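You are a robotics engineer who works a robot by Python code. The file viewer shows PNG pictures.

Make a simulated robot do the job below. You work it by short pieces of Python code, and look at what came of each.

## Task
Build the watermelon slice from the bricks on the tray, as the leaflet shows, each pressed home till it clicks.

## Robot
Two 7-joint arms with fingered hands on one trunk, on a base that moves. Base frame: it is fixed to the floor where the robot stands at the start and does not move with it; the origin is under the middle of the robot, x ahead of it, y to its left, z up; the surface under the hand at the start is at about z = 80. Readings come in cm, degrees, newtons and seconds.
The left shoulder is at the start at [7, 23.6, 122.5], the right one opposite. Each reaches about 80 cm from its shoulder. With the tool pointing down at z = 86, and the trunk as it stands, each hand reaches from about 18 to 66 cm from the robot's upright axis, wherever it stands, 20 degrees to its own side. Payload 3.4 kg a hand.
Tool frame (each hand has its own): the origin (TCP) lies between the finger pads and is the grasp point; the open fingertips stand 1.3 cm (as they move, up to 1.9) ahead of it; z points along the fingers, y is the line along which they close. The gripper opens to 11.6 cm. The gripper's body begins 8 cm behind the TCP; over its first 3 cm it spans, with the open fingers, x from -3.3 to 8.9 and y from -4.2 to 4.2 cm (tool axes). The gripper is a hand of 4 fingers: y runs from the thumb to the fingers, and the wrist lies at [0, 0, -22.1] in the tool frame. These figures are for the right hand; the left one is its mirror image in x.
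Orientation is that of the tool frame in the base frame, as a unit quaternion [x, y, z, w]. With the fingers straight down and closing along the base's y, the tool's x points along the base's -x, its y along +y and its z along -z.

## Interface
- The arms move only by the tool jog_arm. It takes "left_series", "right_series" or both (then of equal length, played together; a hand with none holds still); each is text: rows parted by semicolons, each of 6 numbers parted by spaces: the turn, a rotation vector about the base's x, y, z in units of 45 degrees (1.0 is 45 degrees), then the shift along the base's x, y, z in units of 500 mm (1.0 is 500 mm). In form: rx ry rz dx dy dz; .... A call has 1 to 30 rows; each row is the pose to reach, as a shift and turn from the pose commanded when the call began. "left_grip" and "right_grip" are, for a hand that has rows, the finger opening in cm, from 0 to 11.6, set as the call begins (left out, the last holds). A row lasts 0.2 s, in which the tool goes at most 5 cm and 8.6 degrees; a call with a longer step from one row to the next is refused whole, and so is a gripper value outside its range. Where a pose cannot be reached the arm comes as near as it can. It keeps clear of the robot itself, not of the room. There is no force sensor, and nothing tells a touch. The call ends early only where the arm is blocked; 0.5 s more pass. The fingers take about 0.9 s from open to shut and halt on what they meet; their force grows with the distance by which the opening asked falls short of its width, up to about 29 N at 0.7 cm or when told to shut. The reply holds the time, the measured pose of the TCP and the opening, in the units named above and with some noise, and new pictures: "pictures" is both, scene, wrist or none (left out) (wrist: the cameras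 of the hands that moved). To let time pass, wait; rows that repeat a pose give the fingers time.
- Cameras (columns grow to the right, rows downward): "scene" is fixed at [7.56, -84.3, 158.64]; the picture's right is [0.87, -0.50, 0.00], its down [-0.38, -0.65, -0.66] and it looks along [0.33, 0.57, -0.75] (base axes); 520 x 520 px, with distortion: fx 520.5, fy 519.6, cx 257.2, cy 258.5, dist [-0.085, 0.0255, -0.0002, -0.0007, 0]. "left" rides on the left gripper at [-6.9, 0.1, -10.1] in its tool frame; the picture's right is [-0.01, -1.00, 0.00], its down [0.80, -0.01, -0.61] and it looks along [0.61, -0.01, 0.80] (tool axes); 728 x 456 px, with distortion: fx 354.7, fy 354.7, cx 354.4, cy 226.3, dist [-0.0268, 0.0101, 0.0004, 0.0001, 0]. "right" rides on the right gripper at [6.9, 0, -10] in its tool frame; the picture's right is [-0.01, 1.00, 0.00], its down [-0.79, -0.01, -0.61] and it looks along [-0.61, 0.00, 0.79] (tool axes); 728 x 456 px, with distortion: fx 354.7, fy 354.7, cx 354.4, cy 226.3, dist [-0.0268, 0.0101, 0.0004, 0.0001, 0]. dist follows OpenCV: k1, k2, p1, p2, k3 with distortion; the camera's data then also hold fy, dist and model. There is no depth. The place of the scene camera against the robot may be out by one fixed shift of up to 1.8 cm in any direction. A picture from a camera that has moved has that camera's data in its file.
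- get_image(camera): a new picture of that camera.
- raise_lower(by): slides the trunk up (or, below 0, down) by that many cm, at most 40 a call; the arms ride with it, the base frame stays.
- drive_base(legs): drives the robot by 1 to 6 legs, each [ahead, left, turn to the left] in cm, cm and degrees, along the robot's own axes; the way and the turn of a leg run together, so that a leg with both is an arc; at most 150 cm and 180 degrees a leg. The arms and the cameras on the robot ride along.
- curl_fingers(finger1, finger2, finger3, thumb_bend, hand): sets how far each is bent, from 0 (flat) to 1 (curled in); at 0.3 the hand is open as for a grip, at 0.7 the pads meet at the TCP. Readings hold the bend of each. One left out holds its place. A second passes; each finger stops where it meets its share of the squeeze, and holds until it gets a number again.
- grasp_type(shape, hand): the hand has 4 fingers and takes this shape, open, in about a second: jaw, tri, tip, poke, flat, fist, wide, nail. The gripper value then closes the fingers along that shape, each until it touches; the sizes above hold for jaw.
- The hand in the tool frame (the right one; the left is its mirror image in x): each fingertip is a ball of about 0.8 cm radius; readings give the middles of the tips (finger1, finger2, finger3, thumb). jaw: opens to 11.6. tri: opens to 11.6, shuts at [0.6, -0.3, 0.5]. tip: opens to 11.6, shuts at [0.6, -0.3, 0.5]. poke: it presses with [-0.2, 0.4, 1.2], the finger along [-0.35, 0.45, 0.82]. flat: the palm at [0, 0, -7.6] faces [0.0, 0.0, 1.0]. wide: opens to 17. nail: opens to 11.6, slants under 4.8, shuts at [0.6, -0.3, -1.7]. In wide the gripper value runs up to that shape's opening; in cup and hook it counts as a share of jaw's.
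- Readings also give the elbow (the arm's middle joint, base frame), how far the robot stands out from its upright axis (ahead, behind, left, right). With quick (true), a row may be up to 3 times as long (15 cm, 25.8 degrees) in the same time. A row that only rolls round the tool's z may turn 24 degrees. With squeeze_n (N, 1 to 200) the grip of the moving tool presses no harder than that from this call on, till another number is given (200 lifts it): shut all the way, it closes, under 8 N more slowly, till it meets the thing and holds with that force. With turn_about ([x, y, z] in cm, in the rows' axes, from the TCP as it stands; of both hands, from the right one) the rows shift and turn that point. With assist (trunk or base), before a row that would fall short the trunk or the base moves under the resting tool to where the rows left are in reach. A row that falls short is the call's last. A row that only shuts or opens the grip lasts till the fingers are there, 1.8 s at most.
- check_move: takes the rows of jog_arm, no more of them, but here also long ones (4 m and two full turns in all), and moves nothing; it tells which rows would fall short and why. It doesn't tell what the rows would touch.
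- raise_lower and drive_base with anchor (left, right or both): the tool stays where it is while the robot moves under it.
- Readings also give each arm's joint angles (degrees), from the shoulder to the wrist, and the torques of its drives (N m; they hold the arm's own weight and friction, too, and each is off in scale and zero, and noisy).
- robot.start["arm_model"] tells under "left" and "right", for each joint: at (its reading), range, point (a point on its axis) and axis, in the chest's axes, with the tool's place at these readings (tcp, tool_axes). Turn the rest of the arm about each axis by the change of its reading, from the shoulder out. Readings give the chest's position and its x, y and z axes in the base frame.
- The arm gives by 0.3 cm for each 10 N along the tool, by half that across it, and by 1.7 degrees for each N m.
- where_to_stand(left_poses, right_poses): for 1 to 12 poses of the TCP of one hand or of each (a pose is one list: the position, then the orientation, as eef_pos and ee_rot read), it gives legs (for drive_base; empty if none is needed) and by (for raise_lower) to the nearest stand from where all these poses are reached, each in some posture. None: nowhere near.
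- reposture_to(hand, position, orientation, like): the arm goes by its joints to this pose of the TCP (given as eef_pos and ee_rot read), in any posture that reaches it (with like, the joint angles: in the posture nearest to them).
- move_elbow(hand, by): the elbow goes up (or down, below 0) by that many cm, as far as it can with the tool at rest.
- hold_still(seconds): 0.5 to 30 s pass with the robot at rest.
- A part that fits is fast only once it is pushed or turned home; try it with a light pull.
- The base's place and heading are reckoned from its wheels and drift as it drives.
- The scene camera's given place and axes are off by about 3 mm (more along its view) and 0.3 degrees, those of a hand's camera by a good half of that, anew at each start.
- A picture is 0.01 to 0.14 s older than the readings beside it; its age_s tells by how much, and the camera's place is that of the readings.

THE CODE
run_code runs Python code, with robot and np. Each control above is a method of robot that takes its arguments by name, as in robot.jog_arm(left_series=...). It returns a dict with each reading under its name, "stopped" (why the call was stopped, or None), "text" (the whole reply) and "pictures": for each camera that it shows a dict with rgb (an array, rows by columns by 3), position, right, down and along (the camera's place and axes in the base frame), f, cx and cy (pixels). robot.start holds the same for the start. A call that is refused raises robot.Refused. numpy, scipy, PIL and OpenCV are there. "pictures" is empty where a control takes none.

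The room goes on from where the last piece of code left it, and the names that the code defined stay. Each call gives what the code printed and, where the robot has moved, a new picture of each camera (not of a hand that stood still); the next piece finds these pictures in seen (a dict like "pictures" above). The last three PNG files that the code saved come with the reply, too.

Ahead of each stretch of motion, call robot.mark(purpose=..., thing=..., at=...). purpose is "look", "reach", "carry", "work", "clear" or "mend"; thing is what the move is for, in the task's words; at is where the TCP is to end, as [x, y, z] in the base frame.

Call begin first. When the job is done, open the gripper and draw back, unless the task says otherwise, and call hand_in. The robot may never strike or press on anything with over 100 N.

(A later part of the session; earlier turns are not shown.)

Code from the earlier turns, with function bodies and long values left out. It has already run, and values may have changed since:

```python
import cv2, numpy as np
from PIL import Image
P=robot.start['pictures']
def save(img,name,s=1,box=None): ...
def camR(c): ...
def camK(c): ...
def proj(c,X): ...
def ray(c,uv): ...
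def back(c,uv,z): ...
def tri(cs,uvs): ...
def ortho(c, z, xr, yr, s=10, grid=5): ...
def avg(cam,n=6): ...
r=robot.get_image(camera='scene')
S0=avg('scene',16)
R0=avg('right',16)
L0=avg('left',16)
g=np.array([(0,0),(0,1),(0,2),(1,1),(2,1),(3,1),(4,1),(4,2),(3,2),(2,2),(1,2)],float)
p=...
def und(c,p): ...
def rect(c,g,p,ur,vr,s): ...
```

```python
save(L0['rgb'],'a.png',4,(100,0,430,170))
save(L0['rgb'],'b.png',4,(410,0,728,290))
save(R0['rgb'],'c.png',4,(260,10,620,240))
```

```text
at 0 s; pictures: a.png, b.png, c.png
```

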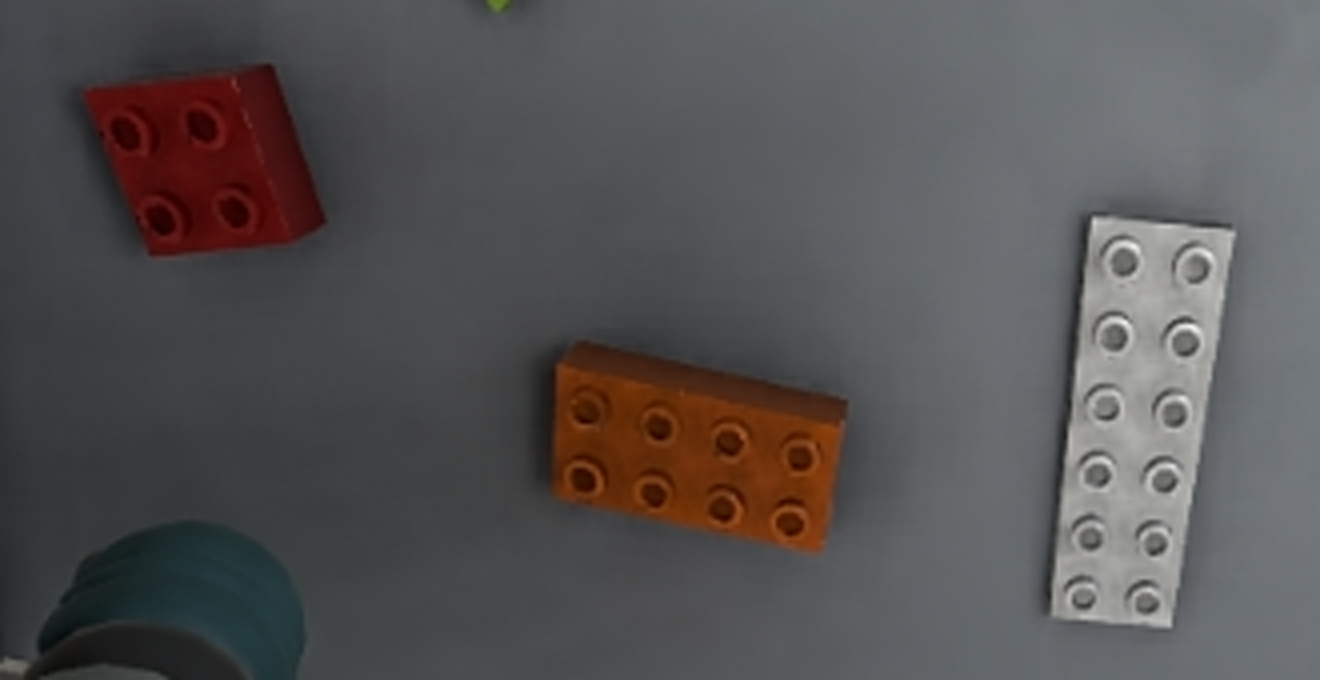

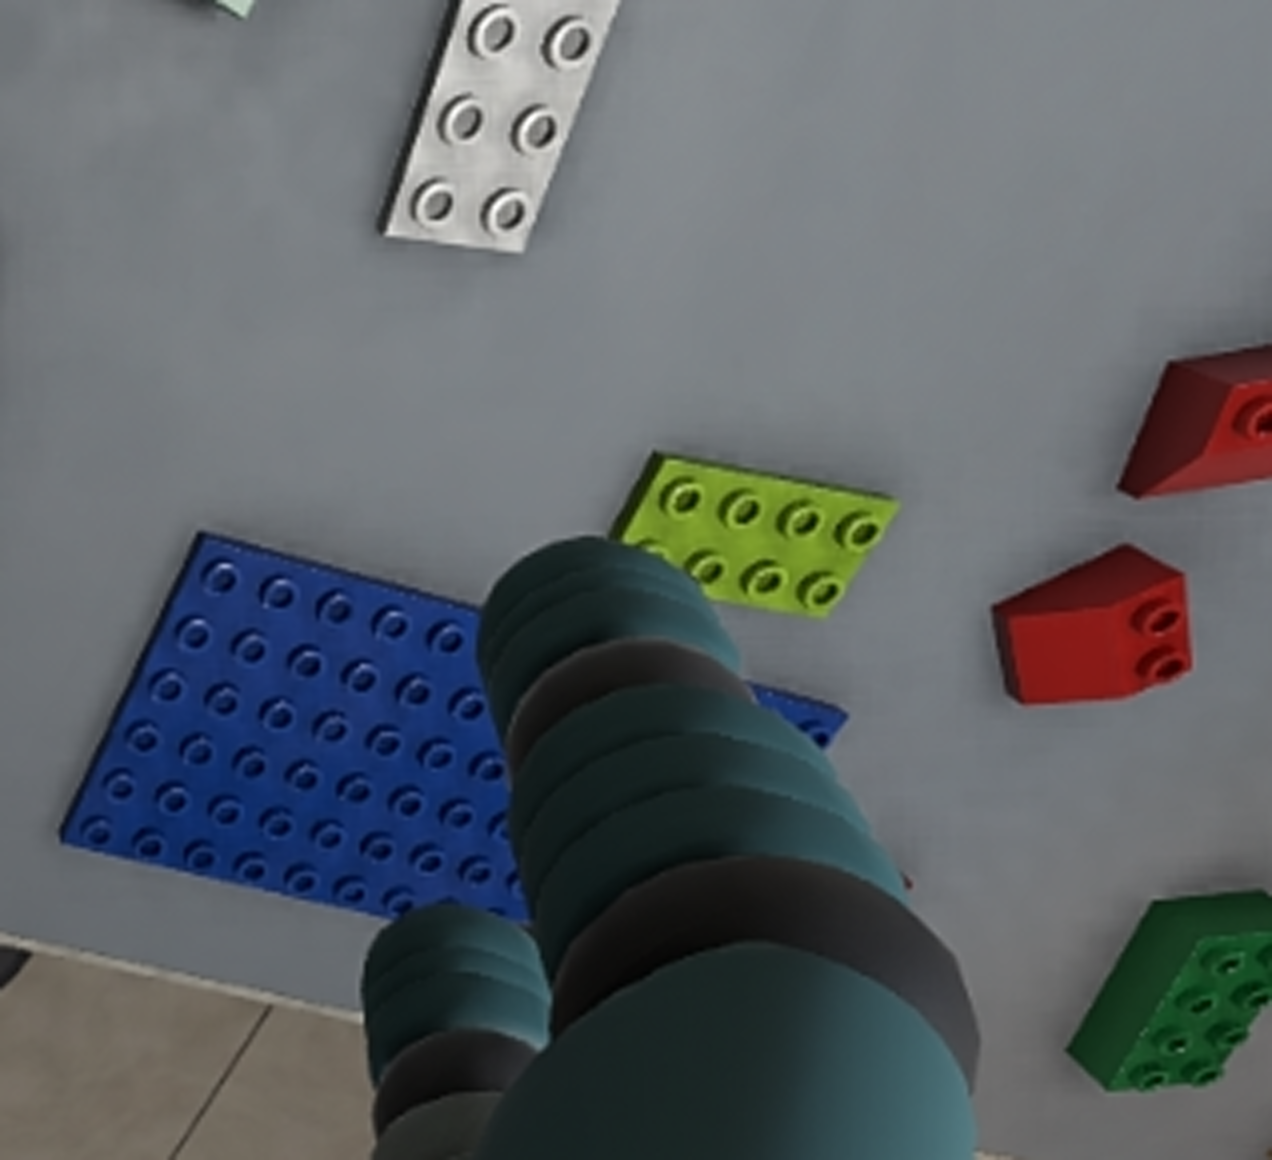

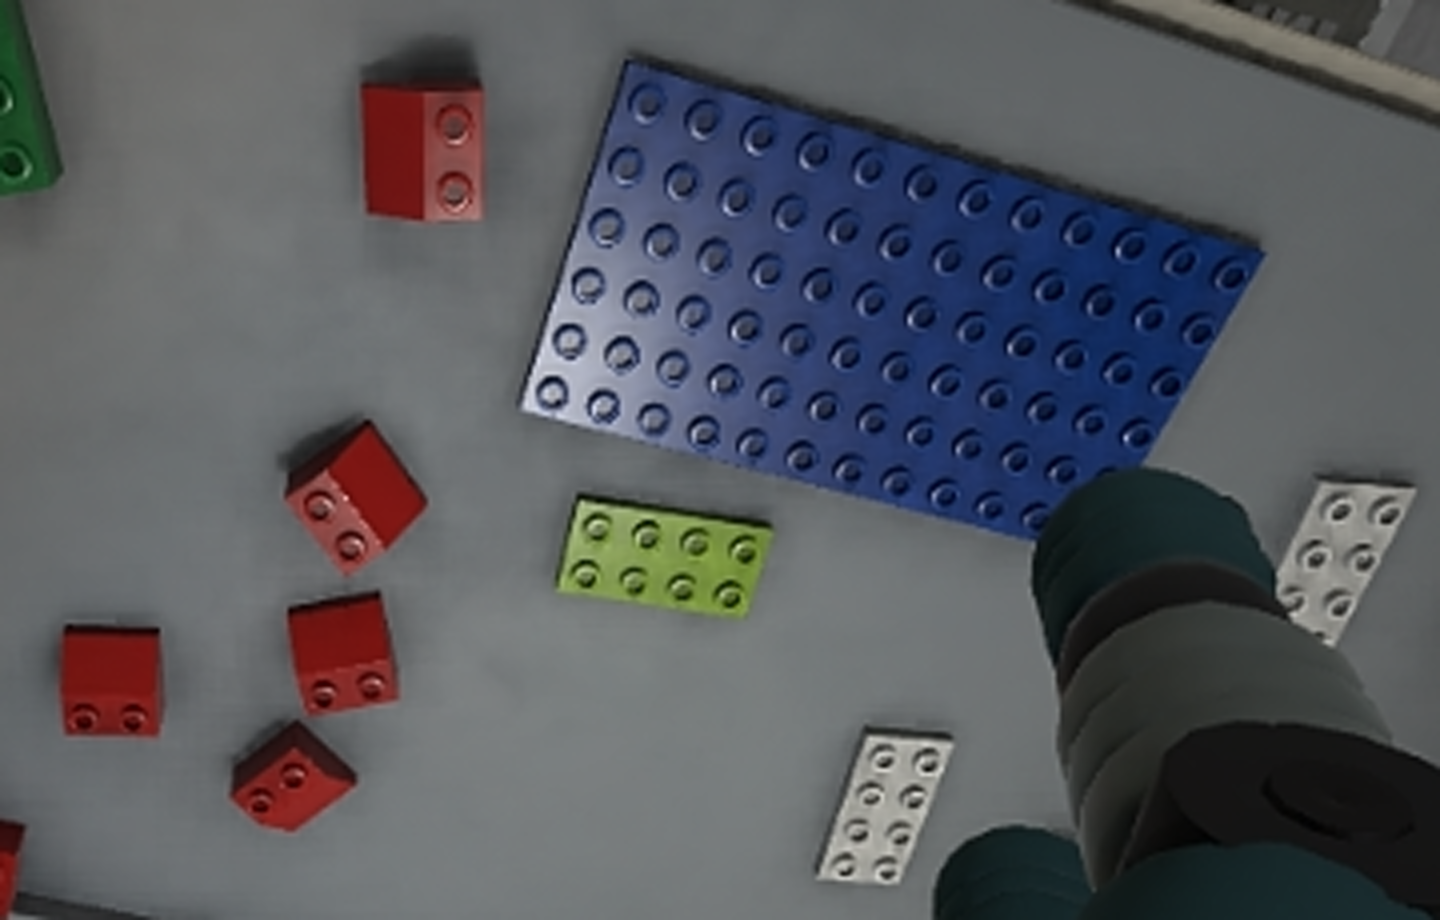

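```python
lib = r'''
import cv2, numpy as np
from scipy.spatial.transform import Rotation as Rot
from scipy.optimize import least_squares
from scipy.ndimage import map_coordinates
G=dict(pitch=1.6,hb=1.92,hp=0.64,sh=0.36,sr=0.47,si=0.30,lip=0.36,gap=0.01)
def model(kind,L,W=2,step=0.16,studs=True):
    p=G['pitch'];a=L*p/2-G['gap'];b=W*p/2-G['gap']
    H=G['hb'] if kind in('brick','slope') else G['hp']
    prof=[(-a,0),(a,0),(a,H),(-a,H)] if kind!='slope' else [(-a,0),(a,0),(a,G['lip']),(0,H),(-a,H)]
    n=len(prof);N=[]
    for i in range(n):
        d=np.subtract(prof[(i+1)%n],prof[i]);v=np.array([d[1],0,-d[0]]);N.append(v/np.linalg.norm(v))
    Pn=[];T=[];N1=[];N2=[];K=[]
    def edge(A,B,n1,n2):
        A=np.array(A,float);B=np.array(B,float);l=np.linalg.norm(B-A);m=max(1,int(l/step))
        for s in (np.arange(m)+.5)/m:
            Pn.append(A+(B-A)*s);T.append((B-A)/l);N1.append(n1);N2.append(n2);K.append(0)
    for i in range(n):
        x0,z0=prof[i];x1,z1=prof[(i+1)%n]
        for s in(-1,1): edge((x0,s*b,z0),(x1,s*b,z1),N[i],np.array([0,s,0.]))
        edge((x0,-b,z0),(x0,b,z0),N[i],N[i-1])
    S=[]
    if kind!='tile':
        for i in range(L):
            if kind=='slope' and i==1: continue
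            for j in range(W): S.append(((i-(L-1)/2)*p,(j-(W-1)/2)*p))
    if studs:
      for (sx,sy) in S:
        for r,k,m in((G['sr'],1,14),(G['si'],2,10)):
            for t in np.arange(m)*2*np.pi/m:
                Pn.append([sx+r*np.cos(t),sy+r*np.sin(t),H+G['sh']]);T.append([-np.sin(t),np.cos(t),0]);N1.append([0,0,1.]);N2.append([0,0,1.]);K.append(k)
    planes=[(N[i],N[i]@np.array([prof[i][0],0,prof[i][1]])) for i in range(n)]+[(np.array([0,1.,0]),b),(np.array([0,-1.,0]),b)]
    return dict(P=np.array(Pn),T=np.array(T),N1=np.array(N1),N2=np.array(N2),K=np.array(K),S=np.array(S).reshape(-1,2),H=H,planes=planes,kind=kind,L=L,W=W)
def pose(x,y,z,yaw): return (Rot.from_euler('z',yaw,degrees=True).as_matrix(),np.array([x,y,z],float))
def hidden_by(m,ps,X,cp,eps=0.03):
    R,t=ps;A=(X-t)@R;C=(cp-t)@R;D=C-A;ln=np.linalg.norm(D,axis=1);D=D/ln[:,None]
    t0=np.zeros(len(A));t1=ln.copy()
    for n,d in m['planes']:
        num=d-eps-A@n;den=D@n;den=np.where(abs(den)<1e-9,1e-9,den);s=num/den
        t1=np.where(den>0,np.minimum(t1,s),t1);t0=np.where(den<0,np.maximum(t0,s),t0)
    h=t1>t0
    for sx,sy in m['S']:
        for zz in(0.1,0.22,G['sh']-0.02):
            s=(m['H']+zz-A[:,2])/np.where(abs(D[:,2])<1e-9,1e-9,D[:,2]);Q=A+D*s[:,None]
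            h|=(s>0.02)&(np.hypot(Q[:,0]-sx,Q[:,1]-sy)<G['sr']+0.03)
    return h
def samples(c,items,occ=()):
    # items: list of (model,pose) -> visible world points, tangents
    Xs=[];Ts=[];Ks=[]
    allo=list(items)+list(occ)
    for m,ps in items:
        R,t=ps;X=m['P']@R.T+t;V=c['position']-X;V/=np.linalg.norm(V,axis=1)[:,None]
        a=((m['N1']@R.T)*V).sum(1);b=((m['N2']@R.T)*V).sum(1)
        v=np.maximum(a,b)>0.07
        for mo,po in allo: v[v]&=~hidden_by(mo,po,X[v],c['position'])
        Xs.append(X[v]);Ts.append(m['T'][v]@R.T);Ks.append(m['K'][v])
    X=np.concatenate(Xs);T=np.concatenate(Ts);K=np.concatenate(Ks)
    uv=proj(c,X);h,w=c['rgb'].shape[:2]
    v=(uv[:,0]>3)&(uv[:,0]<w-4)&(uv[:,1]>3)&(uv[:,1]<h-4)&((X-c['position'])@c['along']>2)
    if c.get('mask') is not None:
        ii=np.clip(uv.round().astype(int),0,[w-1,h-1]);v&=~c['mask'][ii[:,1],ii[:,0]]
    return X[v],T[v],K[v]
def grads(c):
    if '_g' not in c:
        I=np.sqrt(c['rgb'].astype(np.float32)+4)*8;I=cv2.GaussianBlur(I,(0,0),0.6)
        c['_g']=(cv2.Sobel(I,cv2.CV_32F,1,0,ksize=3)/8,cv2.Sobel(I,cv2.CV_32F,0,1,ksize=3)/8)
    return c['_g']
def gsamp(c,uv,n):
    gx,gy=grads(c);u=uv[...,0].astype(np.float32);v=uv[...,1].astype(np.float32)
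    a=cv2.remap(gx,u,v,cv2.INTER_CUBIC);b=cv2.remap(gy,u,v,cv2.INTER_CUBIC)
    gn=np.linalg.norm(a*n[...,0:1]+b*n[...,1:2],axis=-1);gt=np.linalg.norm(-a*n[...,1:2]+b*n[...,0:1],axis=-1)
    return np.maximum(gn-0.7*gt,0)
def normals(c,X,T):
    uv=proj(c,X);d=proj(c,X+0.01*T)-uv;d/=np.linalg.norm(d,axis=1)[:,None]+1e-12
    return uv,np.c_[-d[:,1],d[:,0]]
def moved(X,q,o):
    return (X-o)@Rot.from_rotvec(q[3:]).as_matrix().T+o+q[:3]
def apply(items,q,o):
    Q=Rot.from_rotvec(q[3:]).as_matrix();return [(m,(Q@R,Q@(t-o)+o+q[:3])) for m,(R,t) in items]
def coarse(cs,items,rng=1.0,st=0.1,yr=8,ys=2,occ=()):
    o=items[0][1][1];best=(-1,None);d=np.arange(-rng,rng+1e-6,st);D=np.stack(np.meshgrid(d,d,[0.]),-1).reshape(-1,3)
    SS=[samples(c,items,occ) for c in cs]
    for a in np.arange(-yr,yr+1e-6,ys):
        q=np.array([0,0,0,0,0,np.radians(a)]);sc=0
        for c,(X,T,K) in zip(cs,SS):
            if len(X)==0: continue
            X2=moved(X,q,o);uv,n=normals(c,X2,T@Rot.from_rotvec(q[3:]).as_matrix().T)
            g=gsamp(c,proj(c,X2[None]+D[:,None]),n[None]);sc=sc+(np.sqrt(np.minimum(g,14))*np.where(K==0,1,.7)).sum(1)
        i=np.argmax(sc)
        if sc[i]>best[0]: best=(sc[i],np.r_[D[i],q[3:]])
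    return apply(items,best[1],o)
def fit(cs,items,sig=(9,9,1e-4,1e-3,1e-3,90),rs=(3,2.5,2,1.5,1.5),occ=(),o=None,ws=0.6,verb=False):
    # sig: prior sd of x,y,z (cm) and rx,ry,rz (deg), in base axes
    sg=np.array(sig,float);sg[3:]=np.radians(sg[3:]);o=items[0][1][1].copy() if o is None else np.array(o,float);q=np.zeros(6)
    for r in rs:
        it=apply(items,q,o);obs=[]
        for c in cs:
            X,T,K=samples(c,it,occ)
            if len(X)==0: continue
            uv,n=normals(c,X,T);s=np.arange(-r,r+1e-6,0.125)
            g=gsamp(c,uv[:,None]+s[None,:,None]*n[:,None],n[:,None])
            pk=np.zeros_like(g,bool);pk[:,1:-1]=(g[:,1:-1]>=g[:,:-2])&(g[:,1:-1]>g[:,2:])
            sc=g*pk*np.exp(-0.5*(s/r)**2);i=sc.argmax(1);gm=sc.max(1)
            w=np.clip((gm-0.7)/4,0,1)*np.where(K==0,1,ws)
            X0=(X-o-q[:3])@Rot.from_rotvec(q[3:]).as_matrix()+o
            obs.append((c,X0,uv+s[i][:,None]*n,n,w))
        def res(qq): return np.concatenate([((proj(c,moved(X0,qq,o))-u)*n).sum(1) for c,X0,u,n,w in obs])
        W=np.concatenate([ob[4] for ob in obs])
        for k in range(4):
            e=res(q);J=np.stack([(res(q+np.eye(6)[j]*1e-4)-e)/1e-4 for j in range(6)],1)
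            w=W/(1+(e/max(0.5,r/3))**2)/1.0
            Hh=J.T@(J*w[:,None])+np.diag(1/sg**2);q=q-np.linalg.solve(Hh,J.T@(w*e)+q/sg**2)
    e=res(q);sd=np.sqrt(np.diag(np.linalg.inv(Hh)));sd[3:]=np.degrees(sd[3:])
    info=dict(n=len(e),good=round(float((W*(abs(e)<0.7)).sum()/max(len(e),1)),2),rms=round(float(np.sqrt((w*e*e).sum()/w.sum())),2),sd=sd.round(3),q=np.r_[q[:3],np.degrees(q[3:])].round(3))
    return apply(items,q,o),info
def desc(ps):
    R,t=ps;e=Rot.from_matrix(R).as_euler('ZYX',degrees=True);return np.r_[t,e].round(2)
def draw(c,items,s=4,pad=20,occ=(),box=None,gain=1.0,extra=()):
    X,T,K=samples(c,items,occ);uv=proj(c,X);h,w=c['rgb'].shape[:2]
    if box is None:
        x0,y0=np.maximum(uv.min(0)-pad,0).astype(int);x1,y1=np.minimum(uv.max(0)+pad,[w,h]).astype(int)
    else: x0,y0,x1,y1=box
    im=c['rgb'][y0:y1,x0:x1]
    if gain!=1: im=(255*(im/255.)**(1/gain)).astype(np.uint8)
    im=cv2.resize(im,None,fx=s,fy=s,interpolation=cv2.INTER_CUBIC)
    for u,k in zip(uv,K):
        p=((u-[x0,y0]+.5)*s-.5).round().astype(int);cv2.rectangle(im,tuple(map(int,p)),tuple(map(int,p+1)),(255,255,0) if k==0 else (0,255,255),-1)
    if len(extra):
        X,T,K=samples(c,extra,list(occ)+list(items))
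        for u in proj(c,X):
            p=((u-[x0,y0]+.5)*s-.5).round().astype(int);cv2.rectangle(im,tuple(map(int,p)),tuple(map(int,p+1)),(255,0,255),-1)
    return im
def tile(ims,w=1400):
    rows=[];cur=[];x=0
    for im in ims:
        if cur and x+im.shape[1]>w: rows.append(cur);cur=[];x=0
        cur.append(im);x+=im.shape[1]
    rows.append(cur);W=max(sum(i.shape[1] for i in r) for r in rows);out=[]
    for r in rows:
        h=max(i.shape[0] for i in r);o=np.zeros((h,W,3),np.uint8);x=0
        for i in r: o[:i.shape[0],x:x+i.shape[1]]=i;x+=i.shape[1]
        out.append(o)
    return np.vstack(out)
'''
exec(lib)
fl=lambda p,o:(np.array(p)+.5)/4-.5+o
for a,b in [((65,843),(1265,253)),((848,713),(521,408)),((386,234),(953,738)),((523,252),(866,735))]:
    print(tri([L0,R0],[fl(a,(410,0)),fl(b,(260,10))]))
mB=model('plate',12,6,step=0.3)
for c in (R0,L0,S0):
    it=coarse([c],[(mB,pose(39.3,-18.5 if c is not S0 else -17,80.2,-104))],rng=1.5,yr=4,ys=1)
    it,inf=fit([c],it,sig=(9,9,9,1e-3,1e-3,90),rs=(3,3,2,2,1.5,1.5));print(desc(it[0][1]),inf)
    save(draw(c,it,s=6 if c is not S0 else 10),'%d.png'%id(c))
```

```text
(array([37.02429118, -8.17951944, 81.34365655]), [array([ 2.6, -2.3]), array([ 3.9, -2.1])])
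(array([ 41.38760728, -28.97276124,  81.37595428]), [array([ 2.1, -1. ]), array([ 1.3, -1.4])])
(array([ 53.20248066, -13.24443176,  80.96399673]), [array([ 2.6, -2.1]), array([ 1.5, -1.2])])
(array([ 52.92697355, -16.37898714,  81.13359477]), [array([ 3. , -2.2]), array([ 1.6, -1.4])])
[  39.5   -18.7    80.17 -104.26    0.      0.  ] {'n': 2016, 'good': 0.37, 'rms': 0.46, 'sd': array([0.013, 0.014, 0.041, 0.001, 0.001, 0.061]), 'q': array([-0.098, -0.099, -0.031,  0.   , -0.   ,  0.744])}
[  38.96  -18.28   80.76 -104.46    0.      0.  ] {'n': 2007, 'good': 0.26, 'rms': 0.41, 'sd': array([0.026, 0.021, 0.045, 0.001, 0.001, 0.078]), 'q': array([ 0.362,  0.217,  0.562, -0.   , -0.   ,  0.543])}
[  39.26  -17.3    79.79 -104.48    0.      0.  ] {'n': 2005, 'good': 0.4, 'rms': 0.39, 'sd': array([0.064, 0.135, 0.159, 0.001, 0.001, 0.113]), 'q': array([ 0.264,  0.299, -0.406,  0.   , -0.   , -0.481])}
at 0 s; pictures: 140318471117376.png, 140318766188480.png, 140318727442176.png
```

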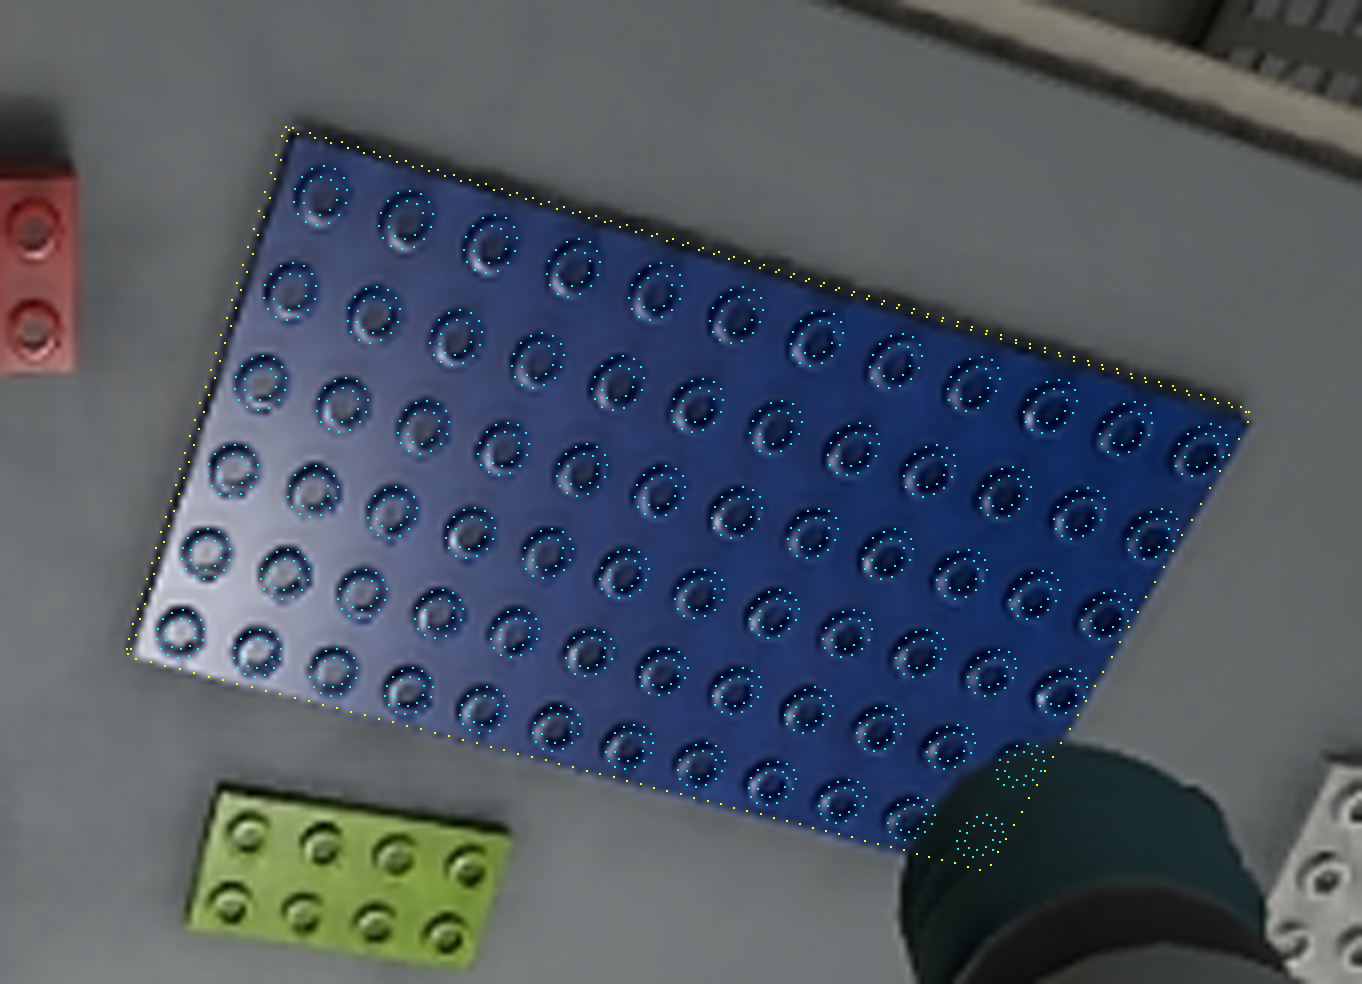

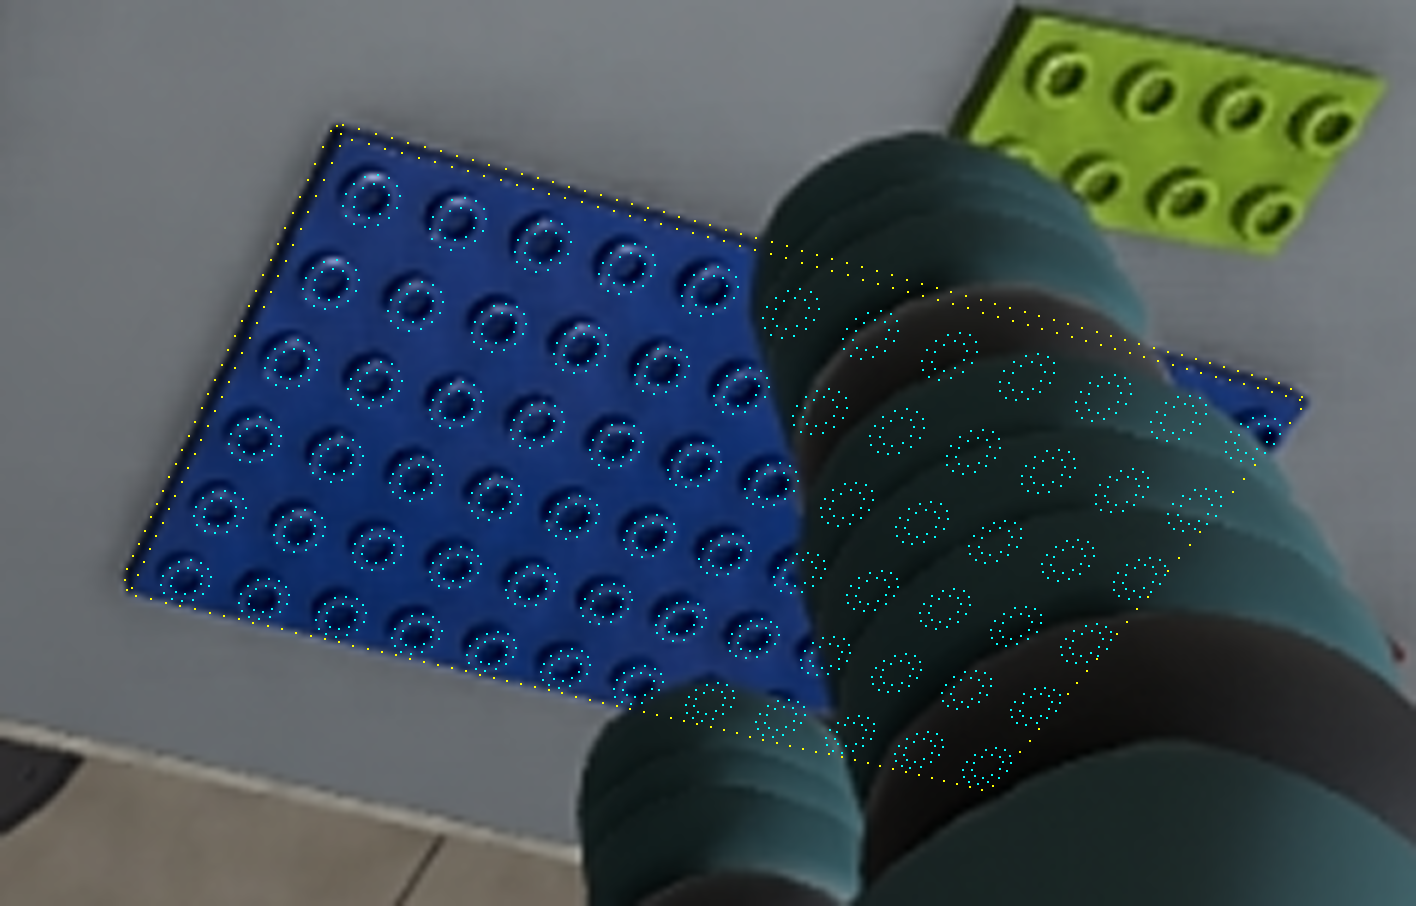

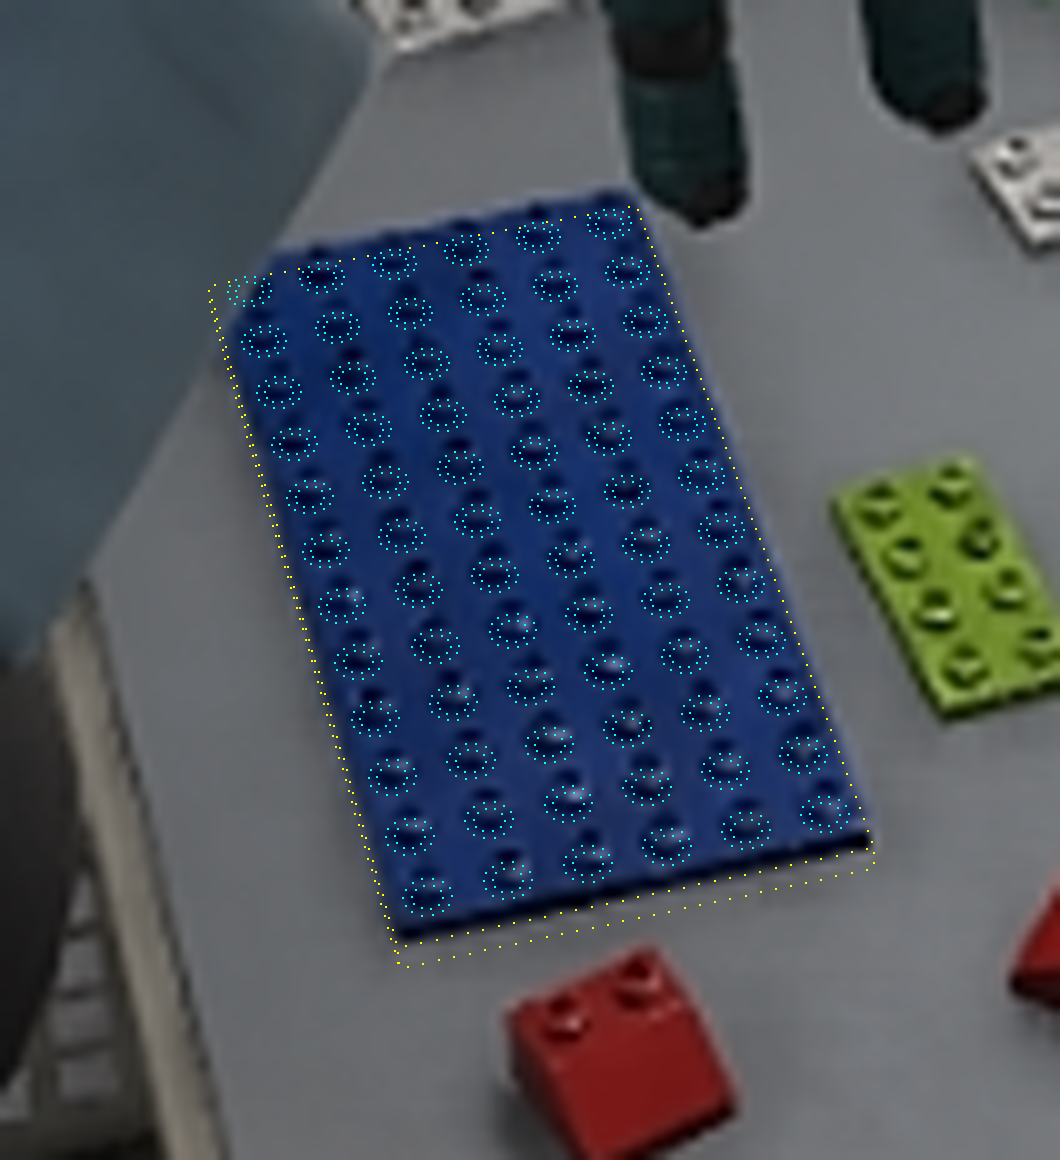

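```python
ZT=80.4
# name: kind, L, x,y (right cam frame), yaw
guess={'gA':('brick',4,32.4,-44.0,5),'gB':('brick',4,47.3,-51.7,18),'g2':('brick',2,59.0,-8.3,-35),
'l4':('plate',4,46.7,-24.1,-98),'l6':('plate',6,61.5,7.0,-50),'w4':('plate',4,56.6,-15.1,-3),'w6':('plate',6,48.1,-2.3,-3),
'r2':('brick',2,54.2,17.6,4),'r4':('brick',4,57.8,-50.0,-105),'k1':('brick',2,40.4,-53.1,0),'k2':('brick',2,38.0,-61.1,-25),'k3':('brick',2,71.6,15.0,20),
's1':('slope',2,34.7,-32.0,-90),'s2':('slope',2,44.5,-34.1,125),'s3':('slope',2,50.1,-34.6,187),'s4':('slope',2,54.8,-36.5,40),'s5':('slope',2,50.9,-42.5,180),
's6':('slope',2,46.5,-62.5,150),'s7':('slope',2,61.5,18.3,0),'s8':('slope',2,66.6,14.4,-140),'t':('tile',2,64.0,-4.0,10)}
save(ortho(R0,ZT+1.92,(25,65),(-66,-26),30,2),'a.png')
save(ortho(S0,ZT+1.92,(25,65),(-66,-26),30,2),'b.png')
save(np.hstack([ortho(R0,ZT+1.92,(48,78),(0,24),28,2),ortho(S0,ZT+0.64,(48,78),(-10,14),28,2)]),'c.png')
for nm,uv,z in [('base fr',(178,415),12),('base fr2',(172,370),15),('base',(140,320),20),('base right',(110,478),5),('basket',(178,300),0),('basket top',(185,288),20),('table corner',(236,478),79)]:
    print(nm,back(S0,uv,z).round(1))
for nm,uv,z in [('base l',(288,235),20),('base r',(417,240),20),('handle',(200,192),72),('col',(350,222),25)]:
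    print(nm,back(L0,uv,z).round(1))
print(back(R0,(680,30),10),back(R0,(680,30),25))
```

```text
base fr [ 19.8 -15.5  12. ]
base fr2 [24.1 -2.4 15. ]
base [21.9 16.5 20. ]
base right [ -5.  -20.4   5. ]
basket [40.  32.5  0. ]
basket top [40.  21.2 20. ]
table corner [ 17.6 -60.5  79. ]
base l [-16.6  22.7  20. ]
base r [-18.4 -21.9  20. ]
handle [33.1 22.3 72. ]
col [-7.1  1.3 25. ]
[43.31426216 59.51876152 10.        ] [41.14729484 47.19436472 25.        ]
at 0 s; pictures: a.png, b.png, c.png
```

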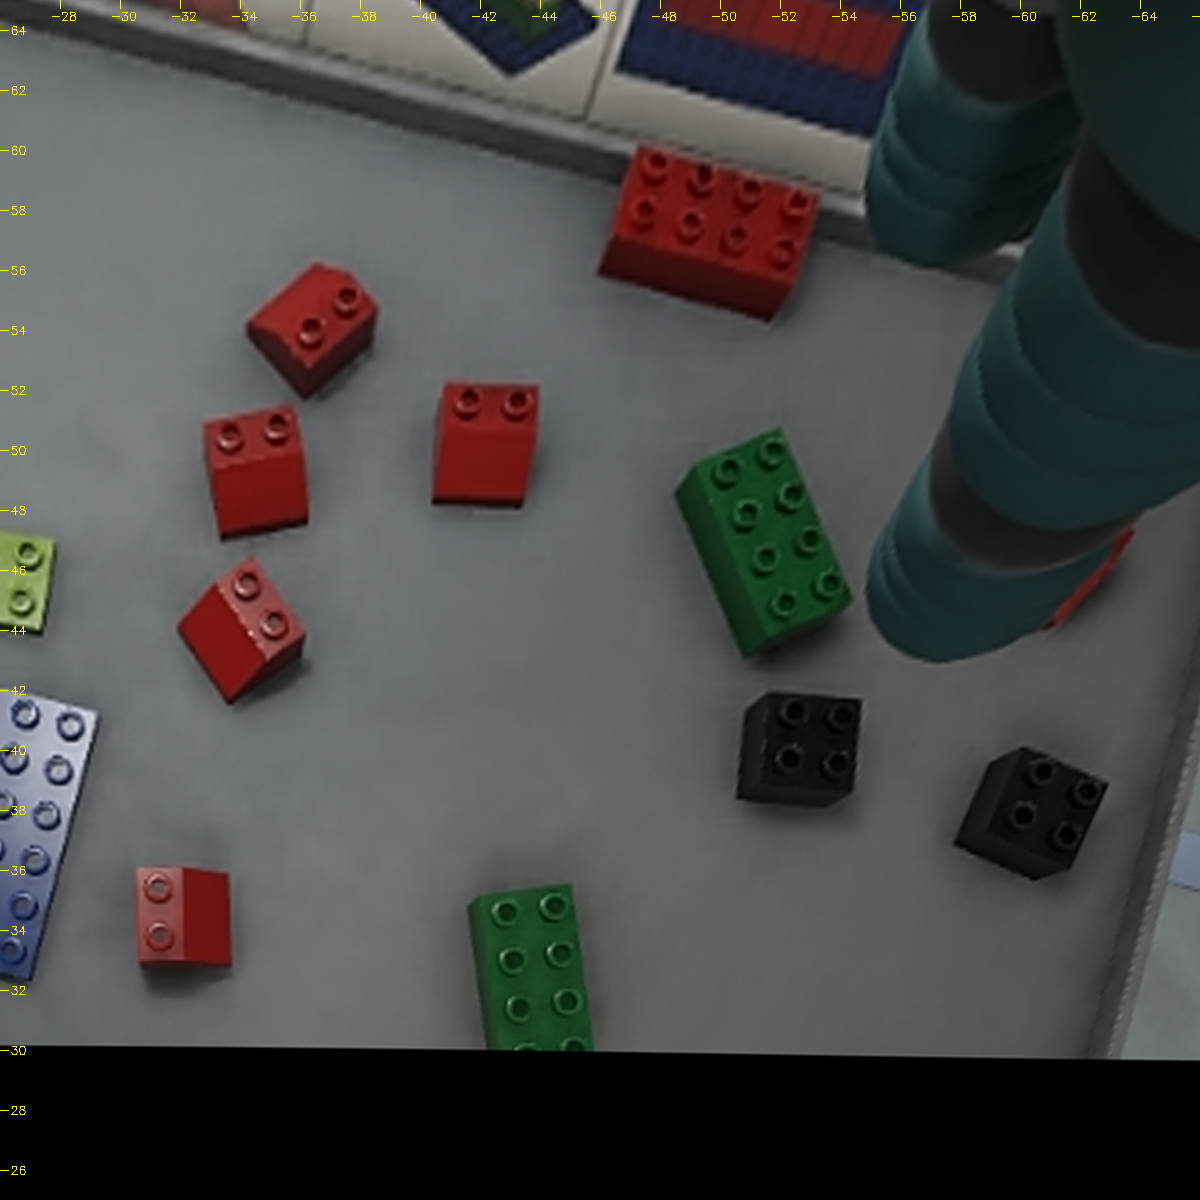

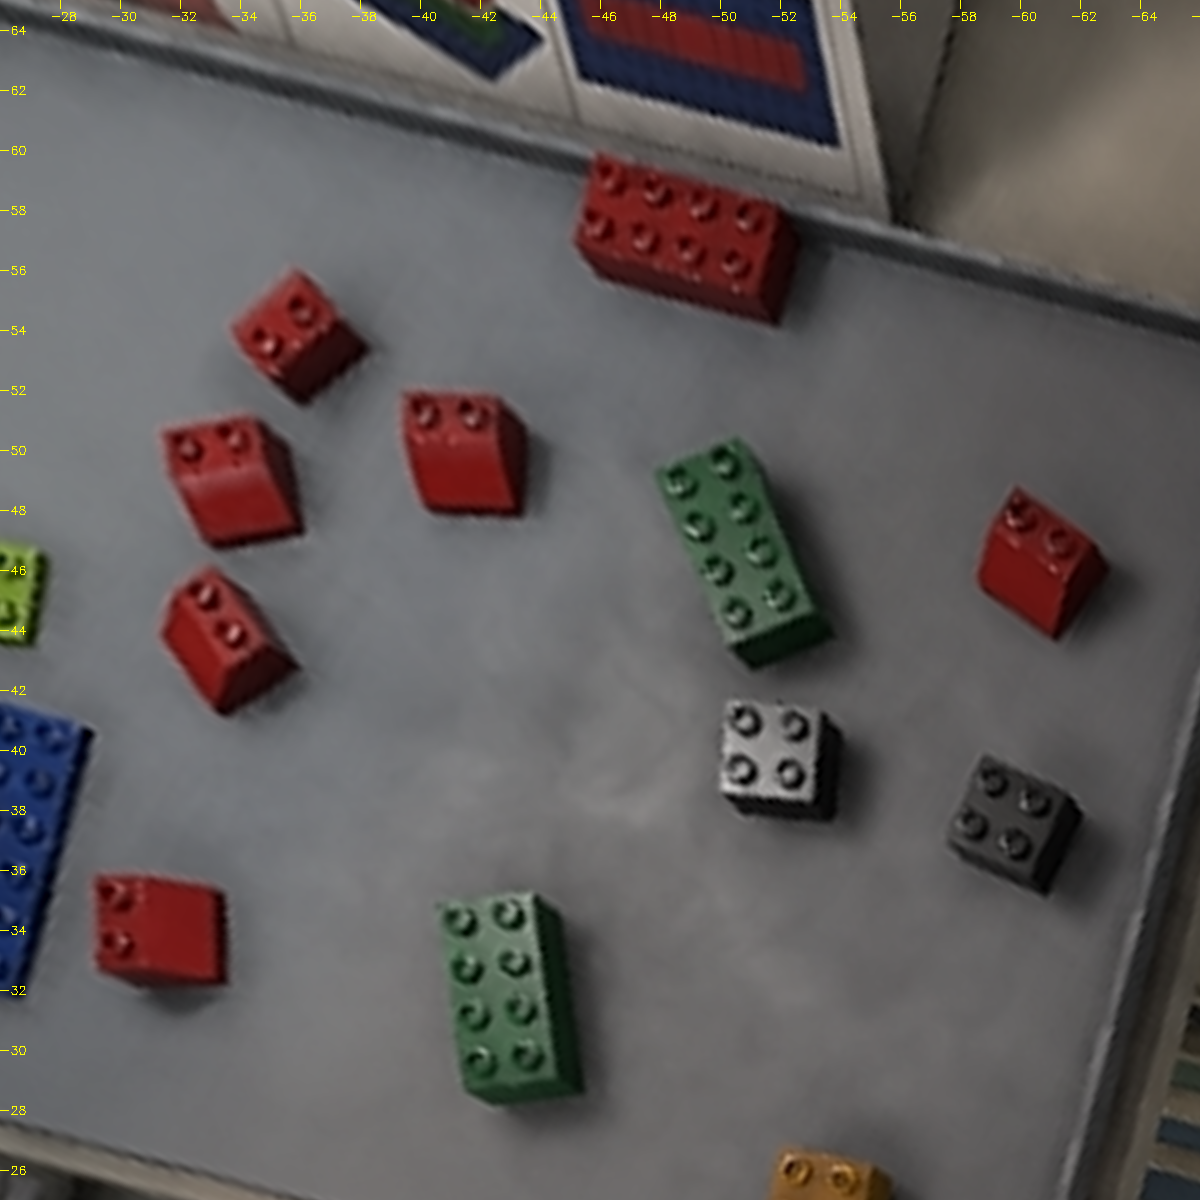

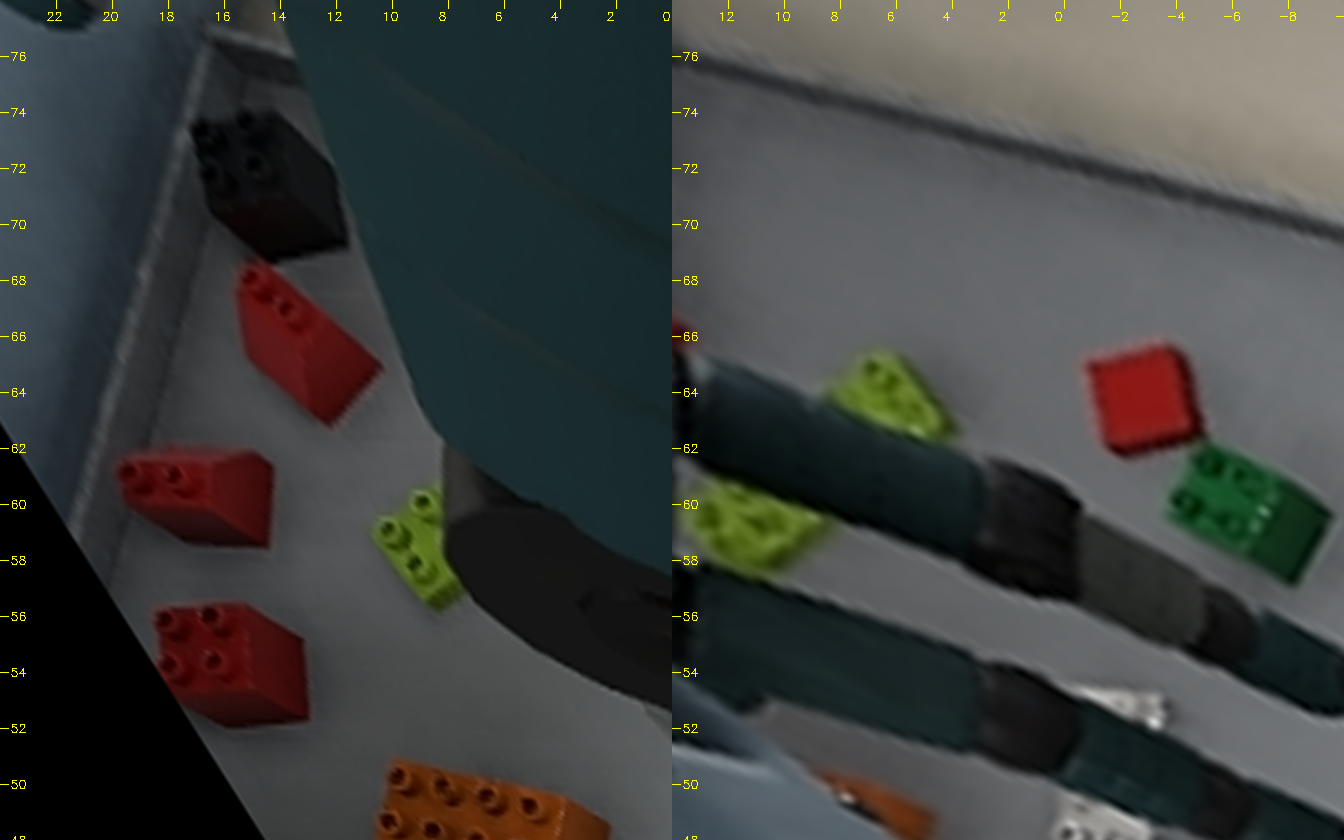

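```python
guess.update({'gA':('brick',4,31.8,-43.9,6),'gB':('brick',4,47.0,-51.7,20),'k1':('brick',2,40.3,-52.9,-2),'k2':('brick',2,38.2,-60.7,-25),
's1':('slope',2,34.5,-32.1,-90),'s2':('slope',2,44.1,-34.1,125),'s3':('slope',2,49.6,-34.6,190),'s4':('slope',2,54.8,-36.3,45),'s5':('slope',2,50.7,-42.4,180),
'r4':('brick',4,57.9,-50.0,-105),'s6':('slope',2,46.6,-61.4,145),'r2':('brick',2,54.4,17.0,4),'k3':('brick',2,72.2,15.3,25),'s7':('slope',2,61.3,17.3,90),'s8':('slope',2,66.7,13.8,30),
'g2':('brick',2,59.3,-7.4,-30),'t':('tile',2,63.8,-3.8,12),'l6':('plate',6,61.3,7.6,-45)})
Sx=dict(S0);Sx.pop('_g',None);Sx['position']=S0['position']+[0.0,-1.0,0.3]
MOD={n:model(g[0],g[1]) for n,g in guess.items()}
PS={};ims=[]
for n,g in guess.items():
    cs={'g2':[Sx],'t':[Sx],'s6':[Sx],'l6':[Sx,R0],'w6':[L0],'r2':[L0],'k3':[R0],'s7':[R0],'s8':[R0]}.get(n,[R0])
    it=coarse(cs,[(MOD[n],pose(g[2],g[3],ZT,g[4]))],rng=0.8,yr=12,ys=3)
    it,inf=fit(cs,it,rs=(2,1.5,1.2))
    PS[n]=it[0][1];print(n,desc(PS[n])[:4],inf['good'])
    im=draw(cs[0],it,s=5,pad=8,gain=1.4);cv2.putText(im,n,(2,14),0,0.6,(255,255,255),2);ims.append(im)
save(tile(ims),'a.png')
# leaflet
fr=lambda p:np.array([727,455])-((np.array(p)+.5)/6-.5+[268,60])
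fs=lambda p:np.array(p)/5+[335,65]-0.4
LP=[]
for a,b in [((400,447),(255,600)),((783,512),(358,762)),((1186,580),(477,948)),((843,140),(510,598)),((1278,200),(645,775)),((46,392),(163,458))]:
    X,e=tri([R0,Sx],[fr(a),fs(b)]);LP.append(X);print(X.round(1),e)
LP=np.array(LP);lc=LP.mean(0);ln=np.linalg.svd(LP-lc)[2][2];print('leaflet',lc,ln)
for uv in [(425.4,74),(425,332)]:
    d=ray(Sx,uv)[0];print(Sx['position']+d*((lc-Sx['position'])@ln)/(d@ln))
def Rdown(psi):
    a=np.radians(psi);return np.array([[np.cos(a),np.sin(a),0],[np.sin(a),-np.cos(a),0],[0,0,-1.]])
def PQ(p,psi): return [float(v) for v in list(p)+list(Rot.from_matrix(Rdown(psi)).as_quat())]
print(robot.where_to_stand(left_poses=[PQ((72.2,15.3,82),205),PQ((66.7,13.8,82),210),PQ((39.3,-18.5,84),255.6),PQ((39.3,-18.5,97),255.6)],right_poses=[PQ((57.9,-50,82),255),PQ((46.6,-61.4,82),325),PQ((39.3,-18.5,83),255.6),PQ((39.3,-18.5,97),255.6),PQ((31.8,-44,82),186)])['text'])
```

```text
gA [ 32.26 -43.92  80.4    7.76] 0.66
gB [ 47.27 -51.8   80.4   22.83] 0.56
g2 [ 59.57  -7.75  80.4  -27.27] 0.67
l4 [ 46.63 -24.29  80.4  -99.18] 0.63
l6 [ 61.67   8.    80.4  -47.36] 0.16
w4 [ 56.5  -15.25  80.4   -5.76] 0.65
w6 [48.25 -2.35 80.4  -4.25] 0.57
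r2 [54.34 17.87 80.4   5.26] 0.69
r4 [  57.84  -49.89   80.4  -105.76] 0.56
k1 [ 40.31 -53.05  80.4   -5.18] 0.67
k2 [ 38.12 -60.94  80.4  -24.28] 0.69
k3 [72.35 15.47 80.4  11.81] 0.53
s1 [ 34.58 -32.1   80.4  -88.09] 0.71
s2 [ 44.32 -34.    80.4  124.1 ] 0.77
s3 [  49.65  -34.57   80.4  -169.65] 0.79
s4 [ 54.98 -36.4   80.4   40.09] 0.66
s5 [ 50.6  -42.31  80.4  176.66] 0.69
s6 [ 46.75 -61.16  80.4  143.98] 0.77
s7 [61.56 18.15 80.4  85.82] 0.44
s8 [66.6  14.62 80.4  50.41] 0.46
t [64.13 -3.28 80.4  13.66] 0.92
[ 71.2 -27.7  88.6] [array([-0. , -0.2]), array([ 0.1, -0.1])]
[ 68.4 -37.3  88.7] [array([-0. , -0.1]), array([ 0., -0.])]
[ 66.  -46.9  88.6] [array([-0.1, -0.3]), array([ 0.1, -0.2])]
[ 72.8 -38.5  96.1] [array([0.1, 0.3]), array([-0.1,  0.2])]
[ 70.2 -48.   96.3] [array([0.2, 0.9]), array([-0.3,  0.6])]
[ 73.7 -18.3  88.5] [array([0.1, 0.1]), array([0. , 0.1])]
leaflet [ 70.37633182 -36.11927845  91.14060976] [-0.83260921  0.22845952  0.50454748]
[ 84.04504016 -19.66497561 106.24632438]
[ 58.67712596 -56.42326835  81.02812901]
legs: [[15.0, -7.5, 0.0], [0.0, 0.0, -15.0]]
by: 0.0
at 0 s; pictures: scene, a.png
```

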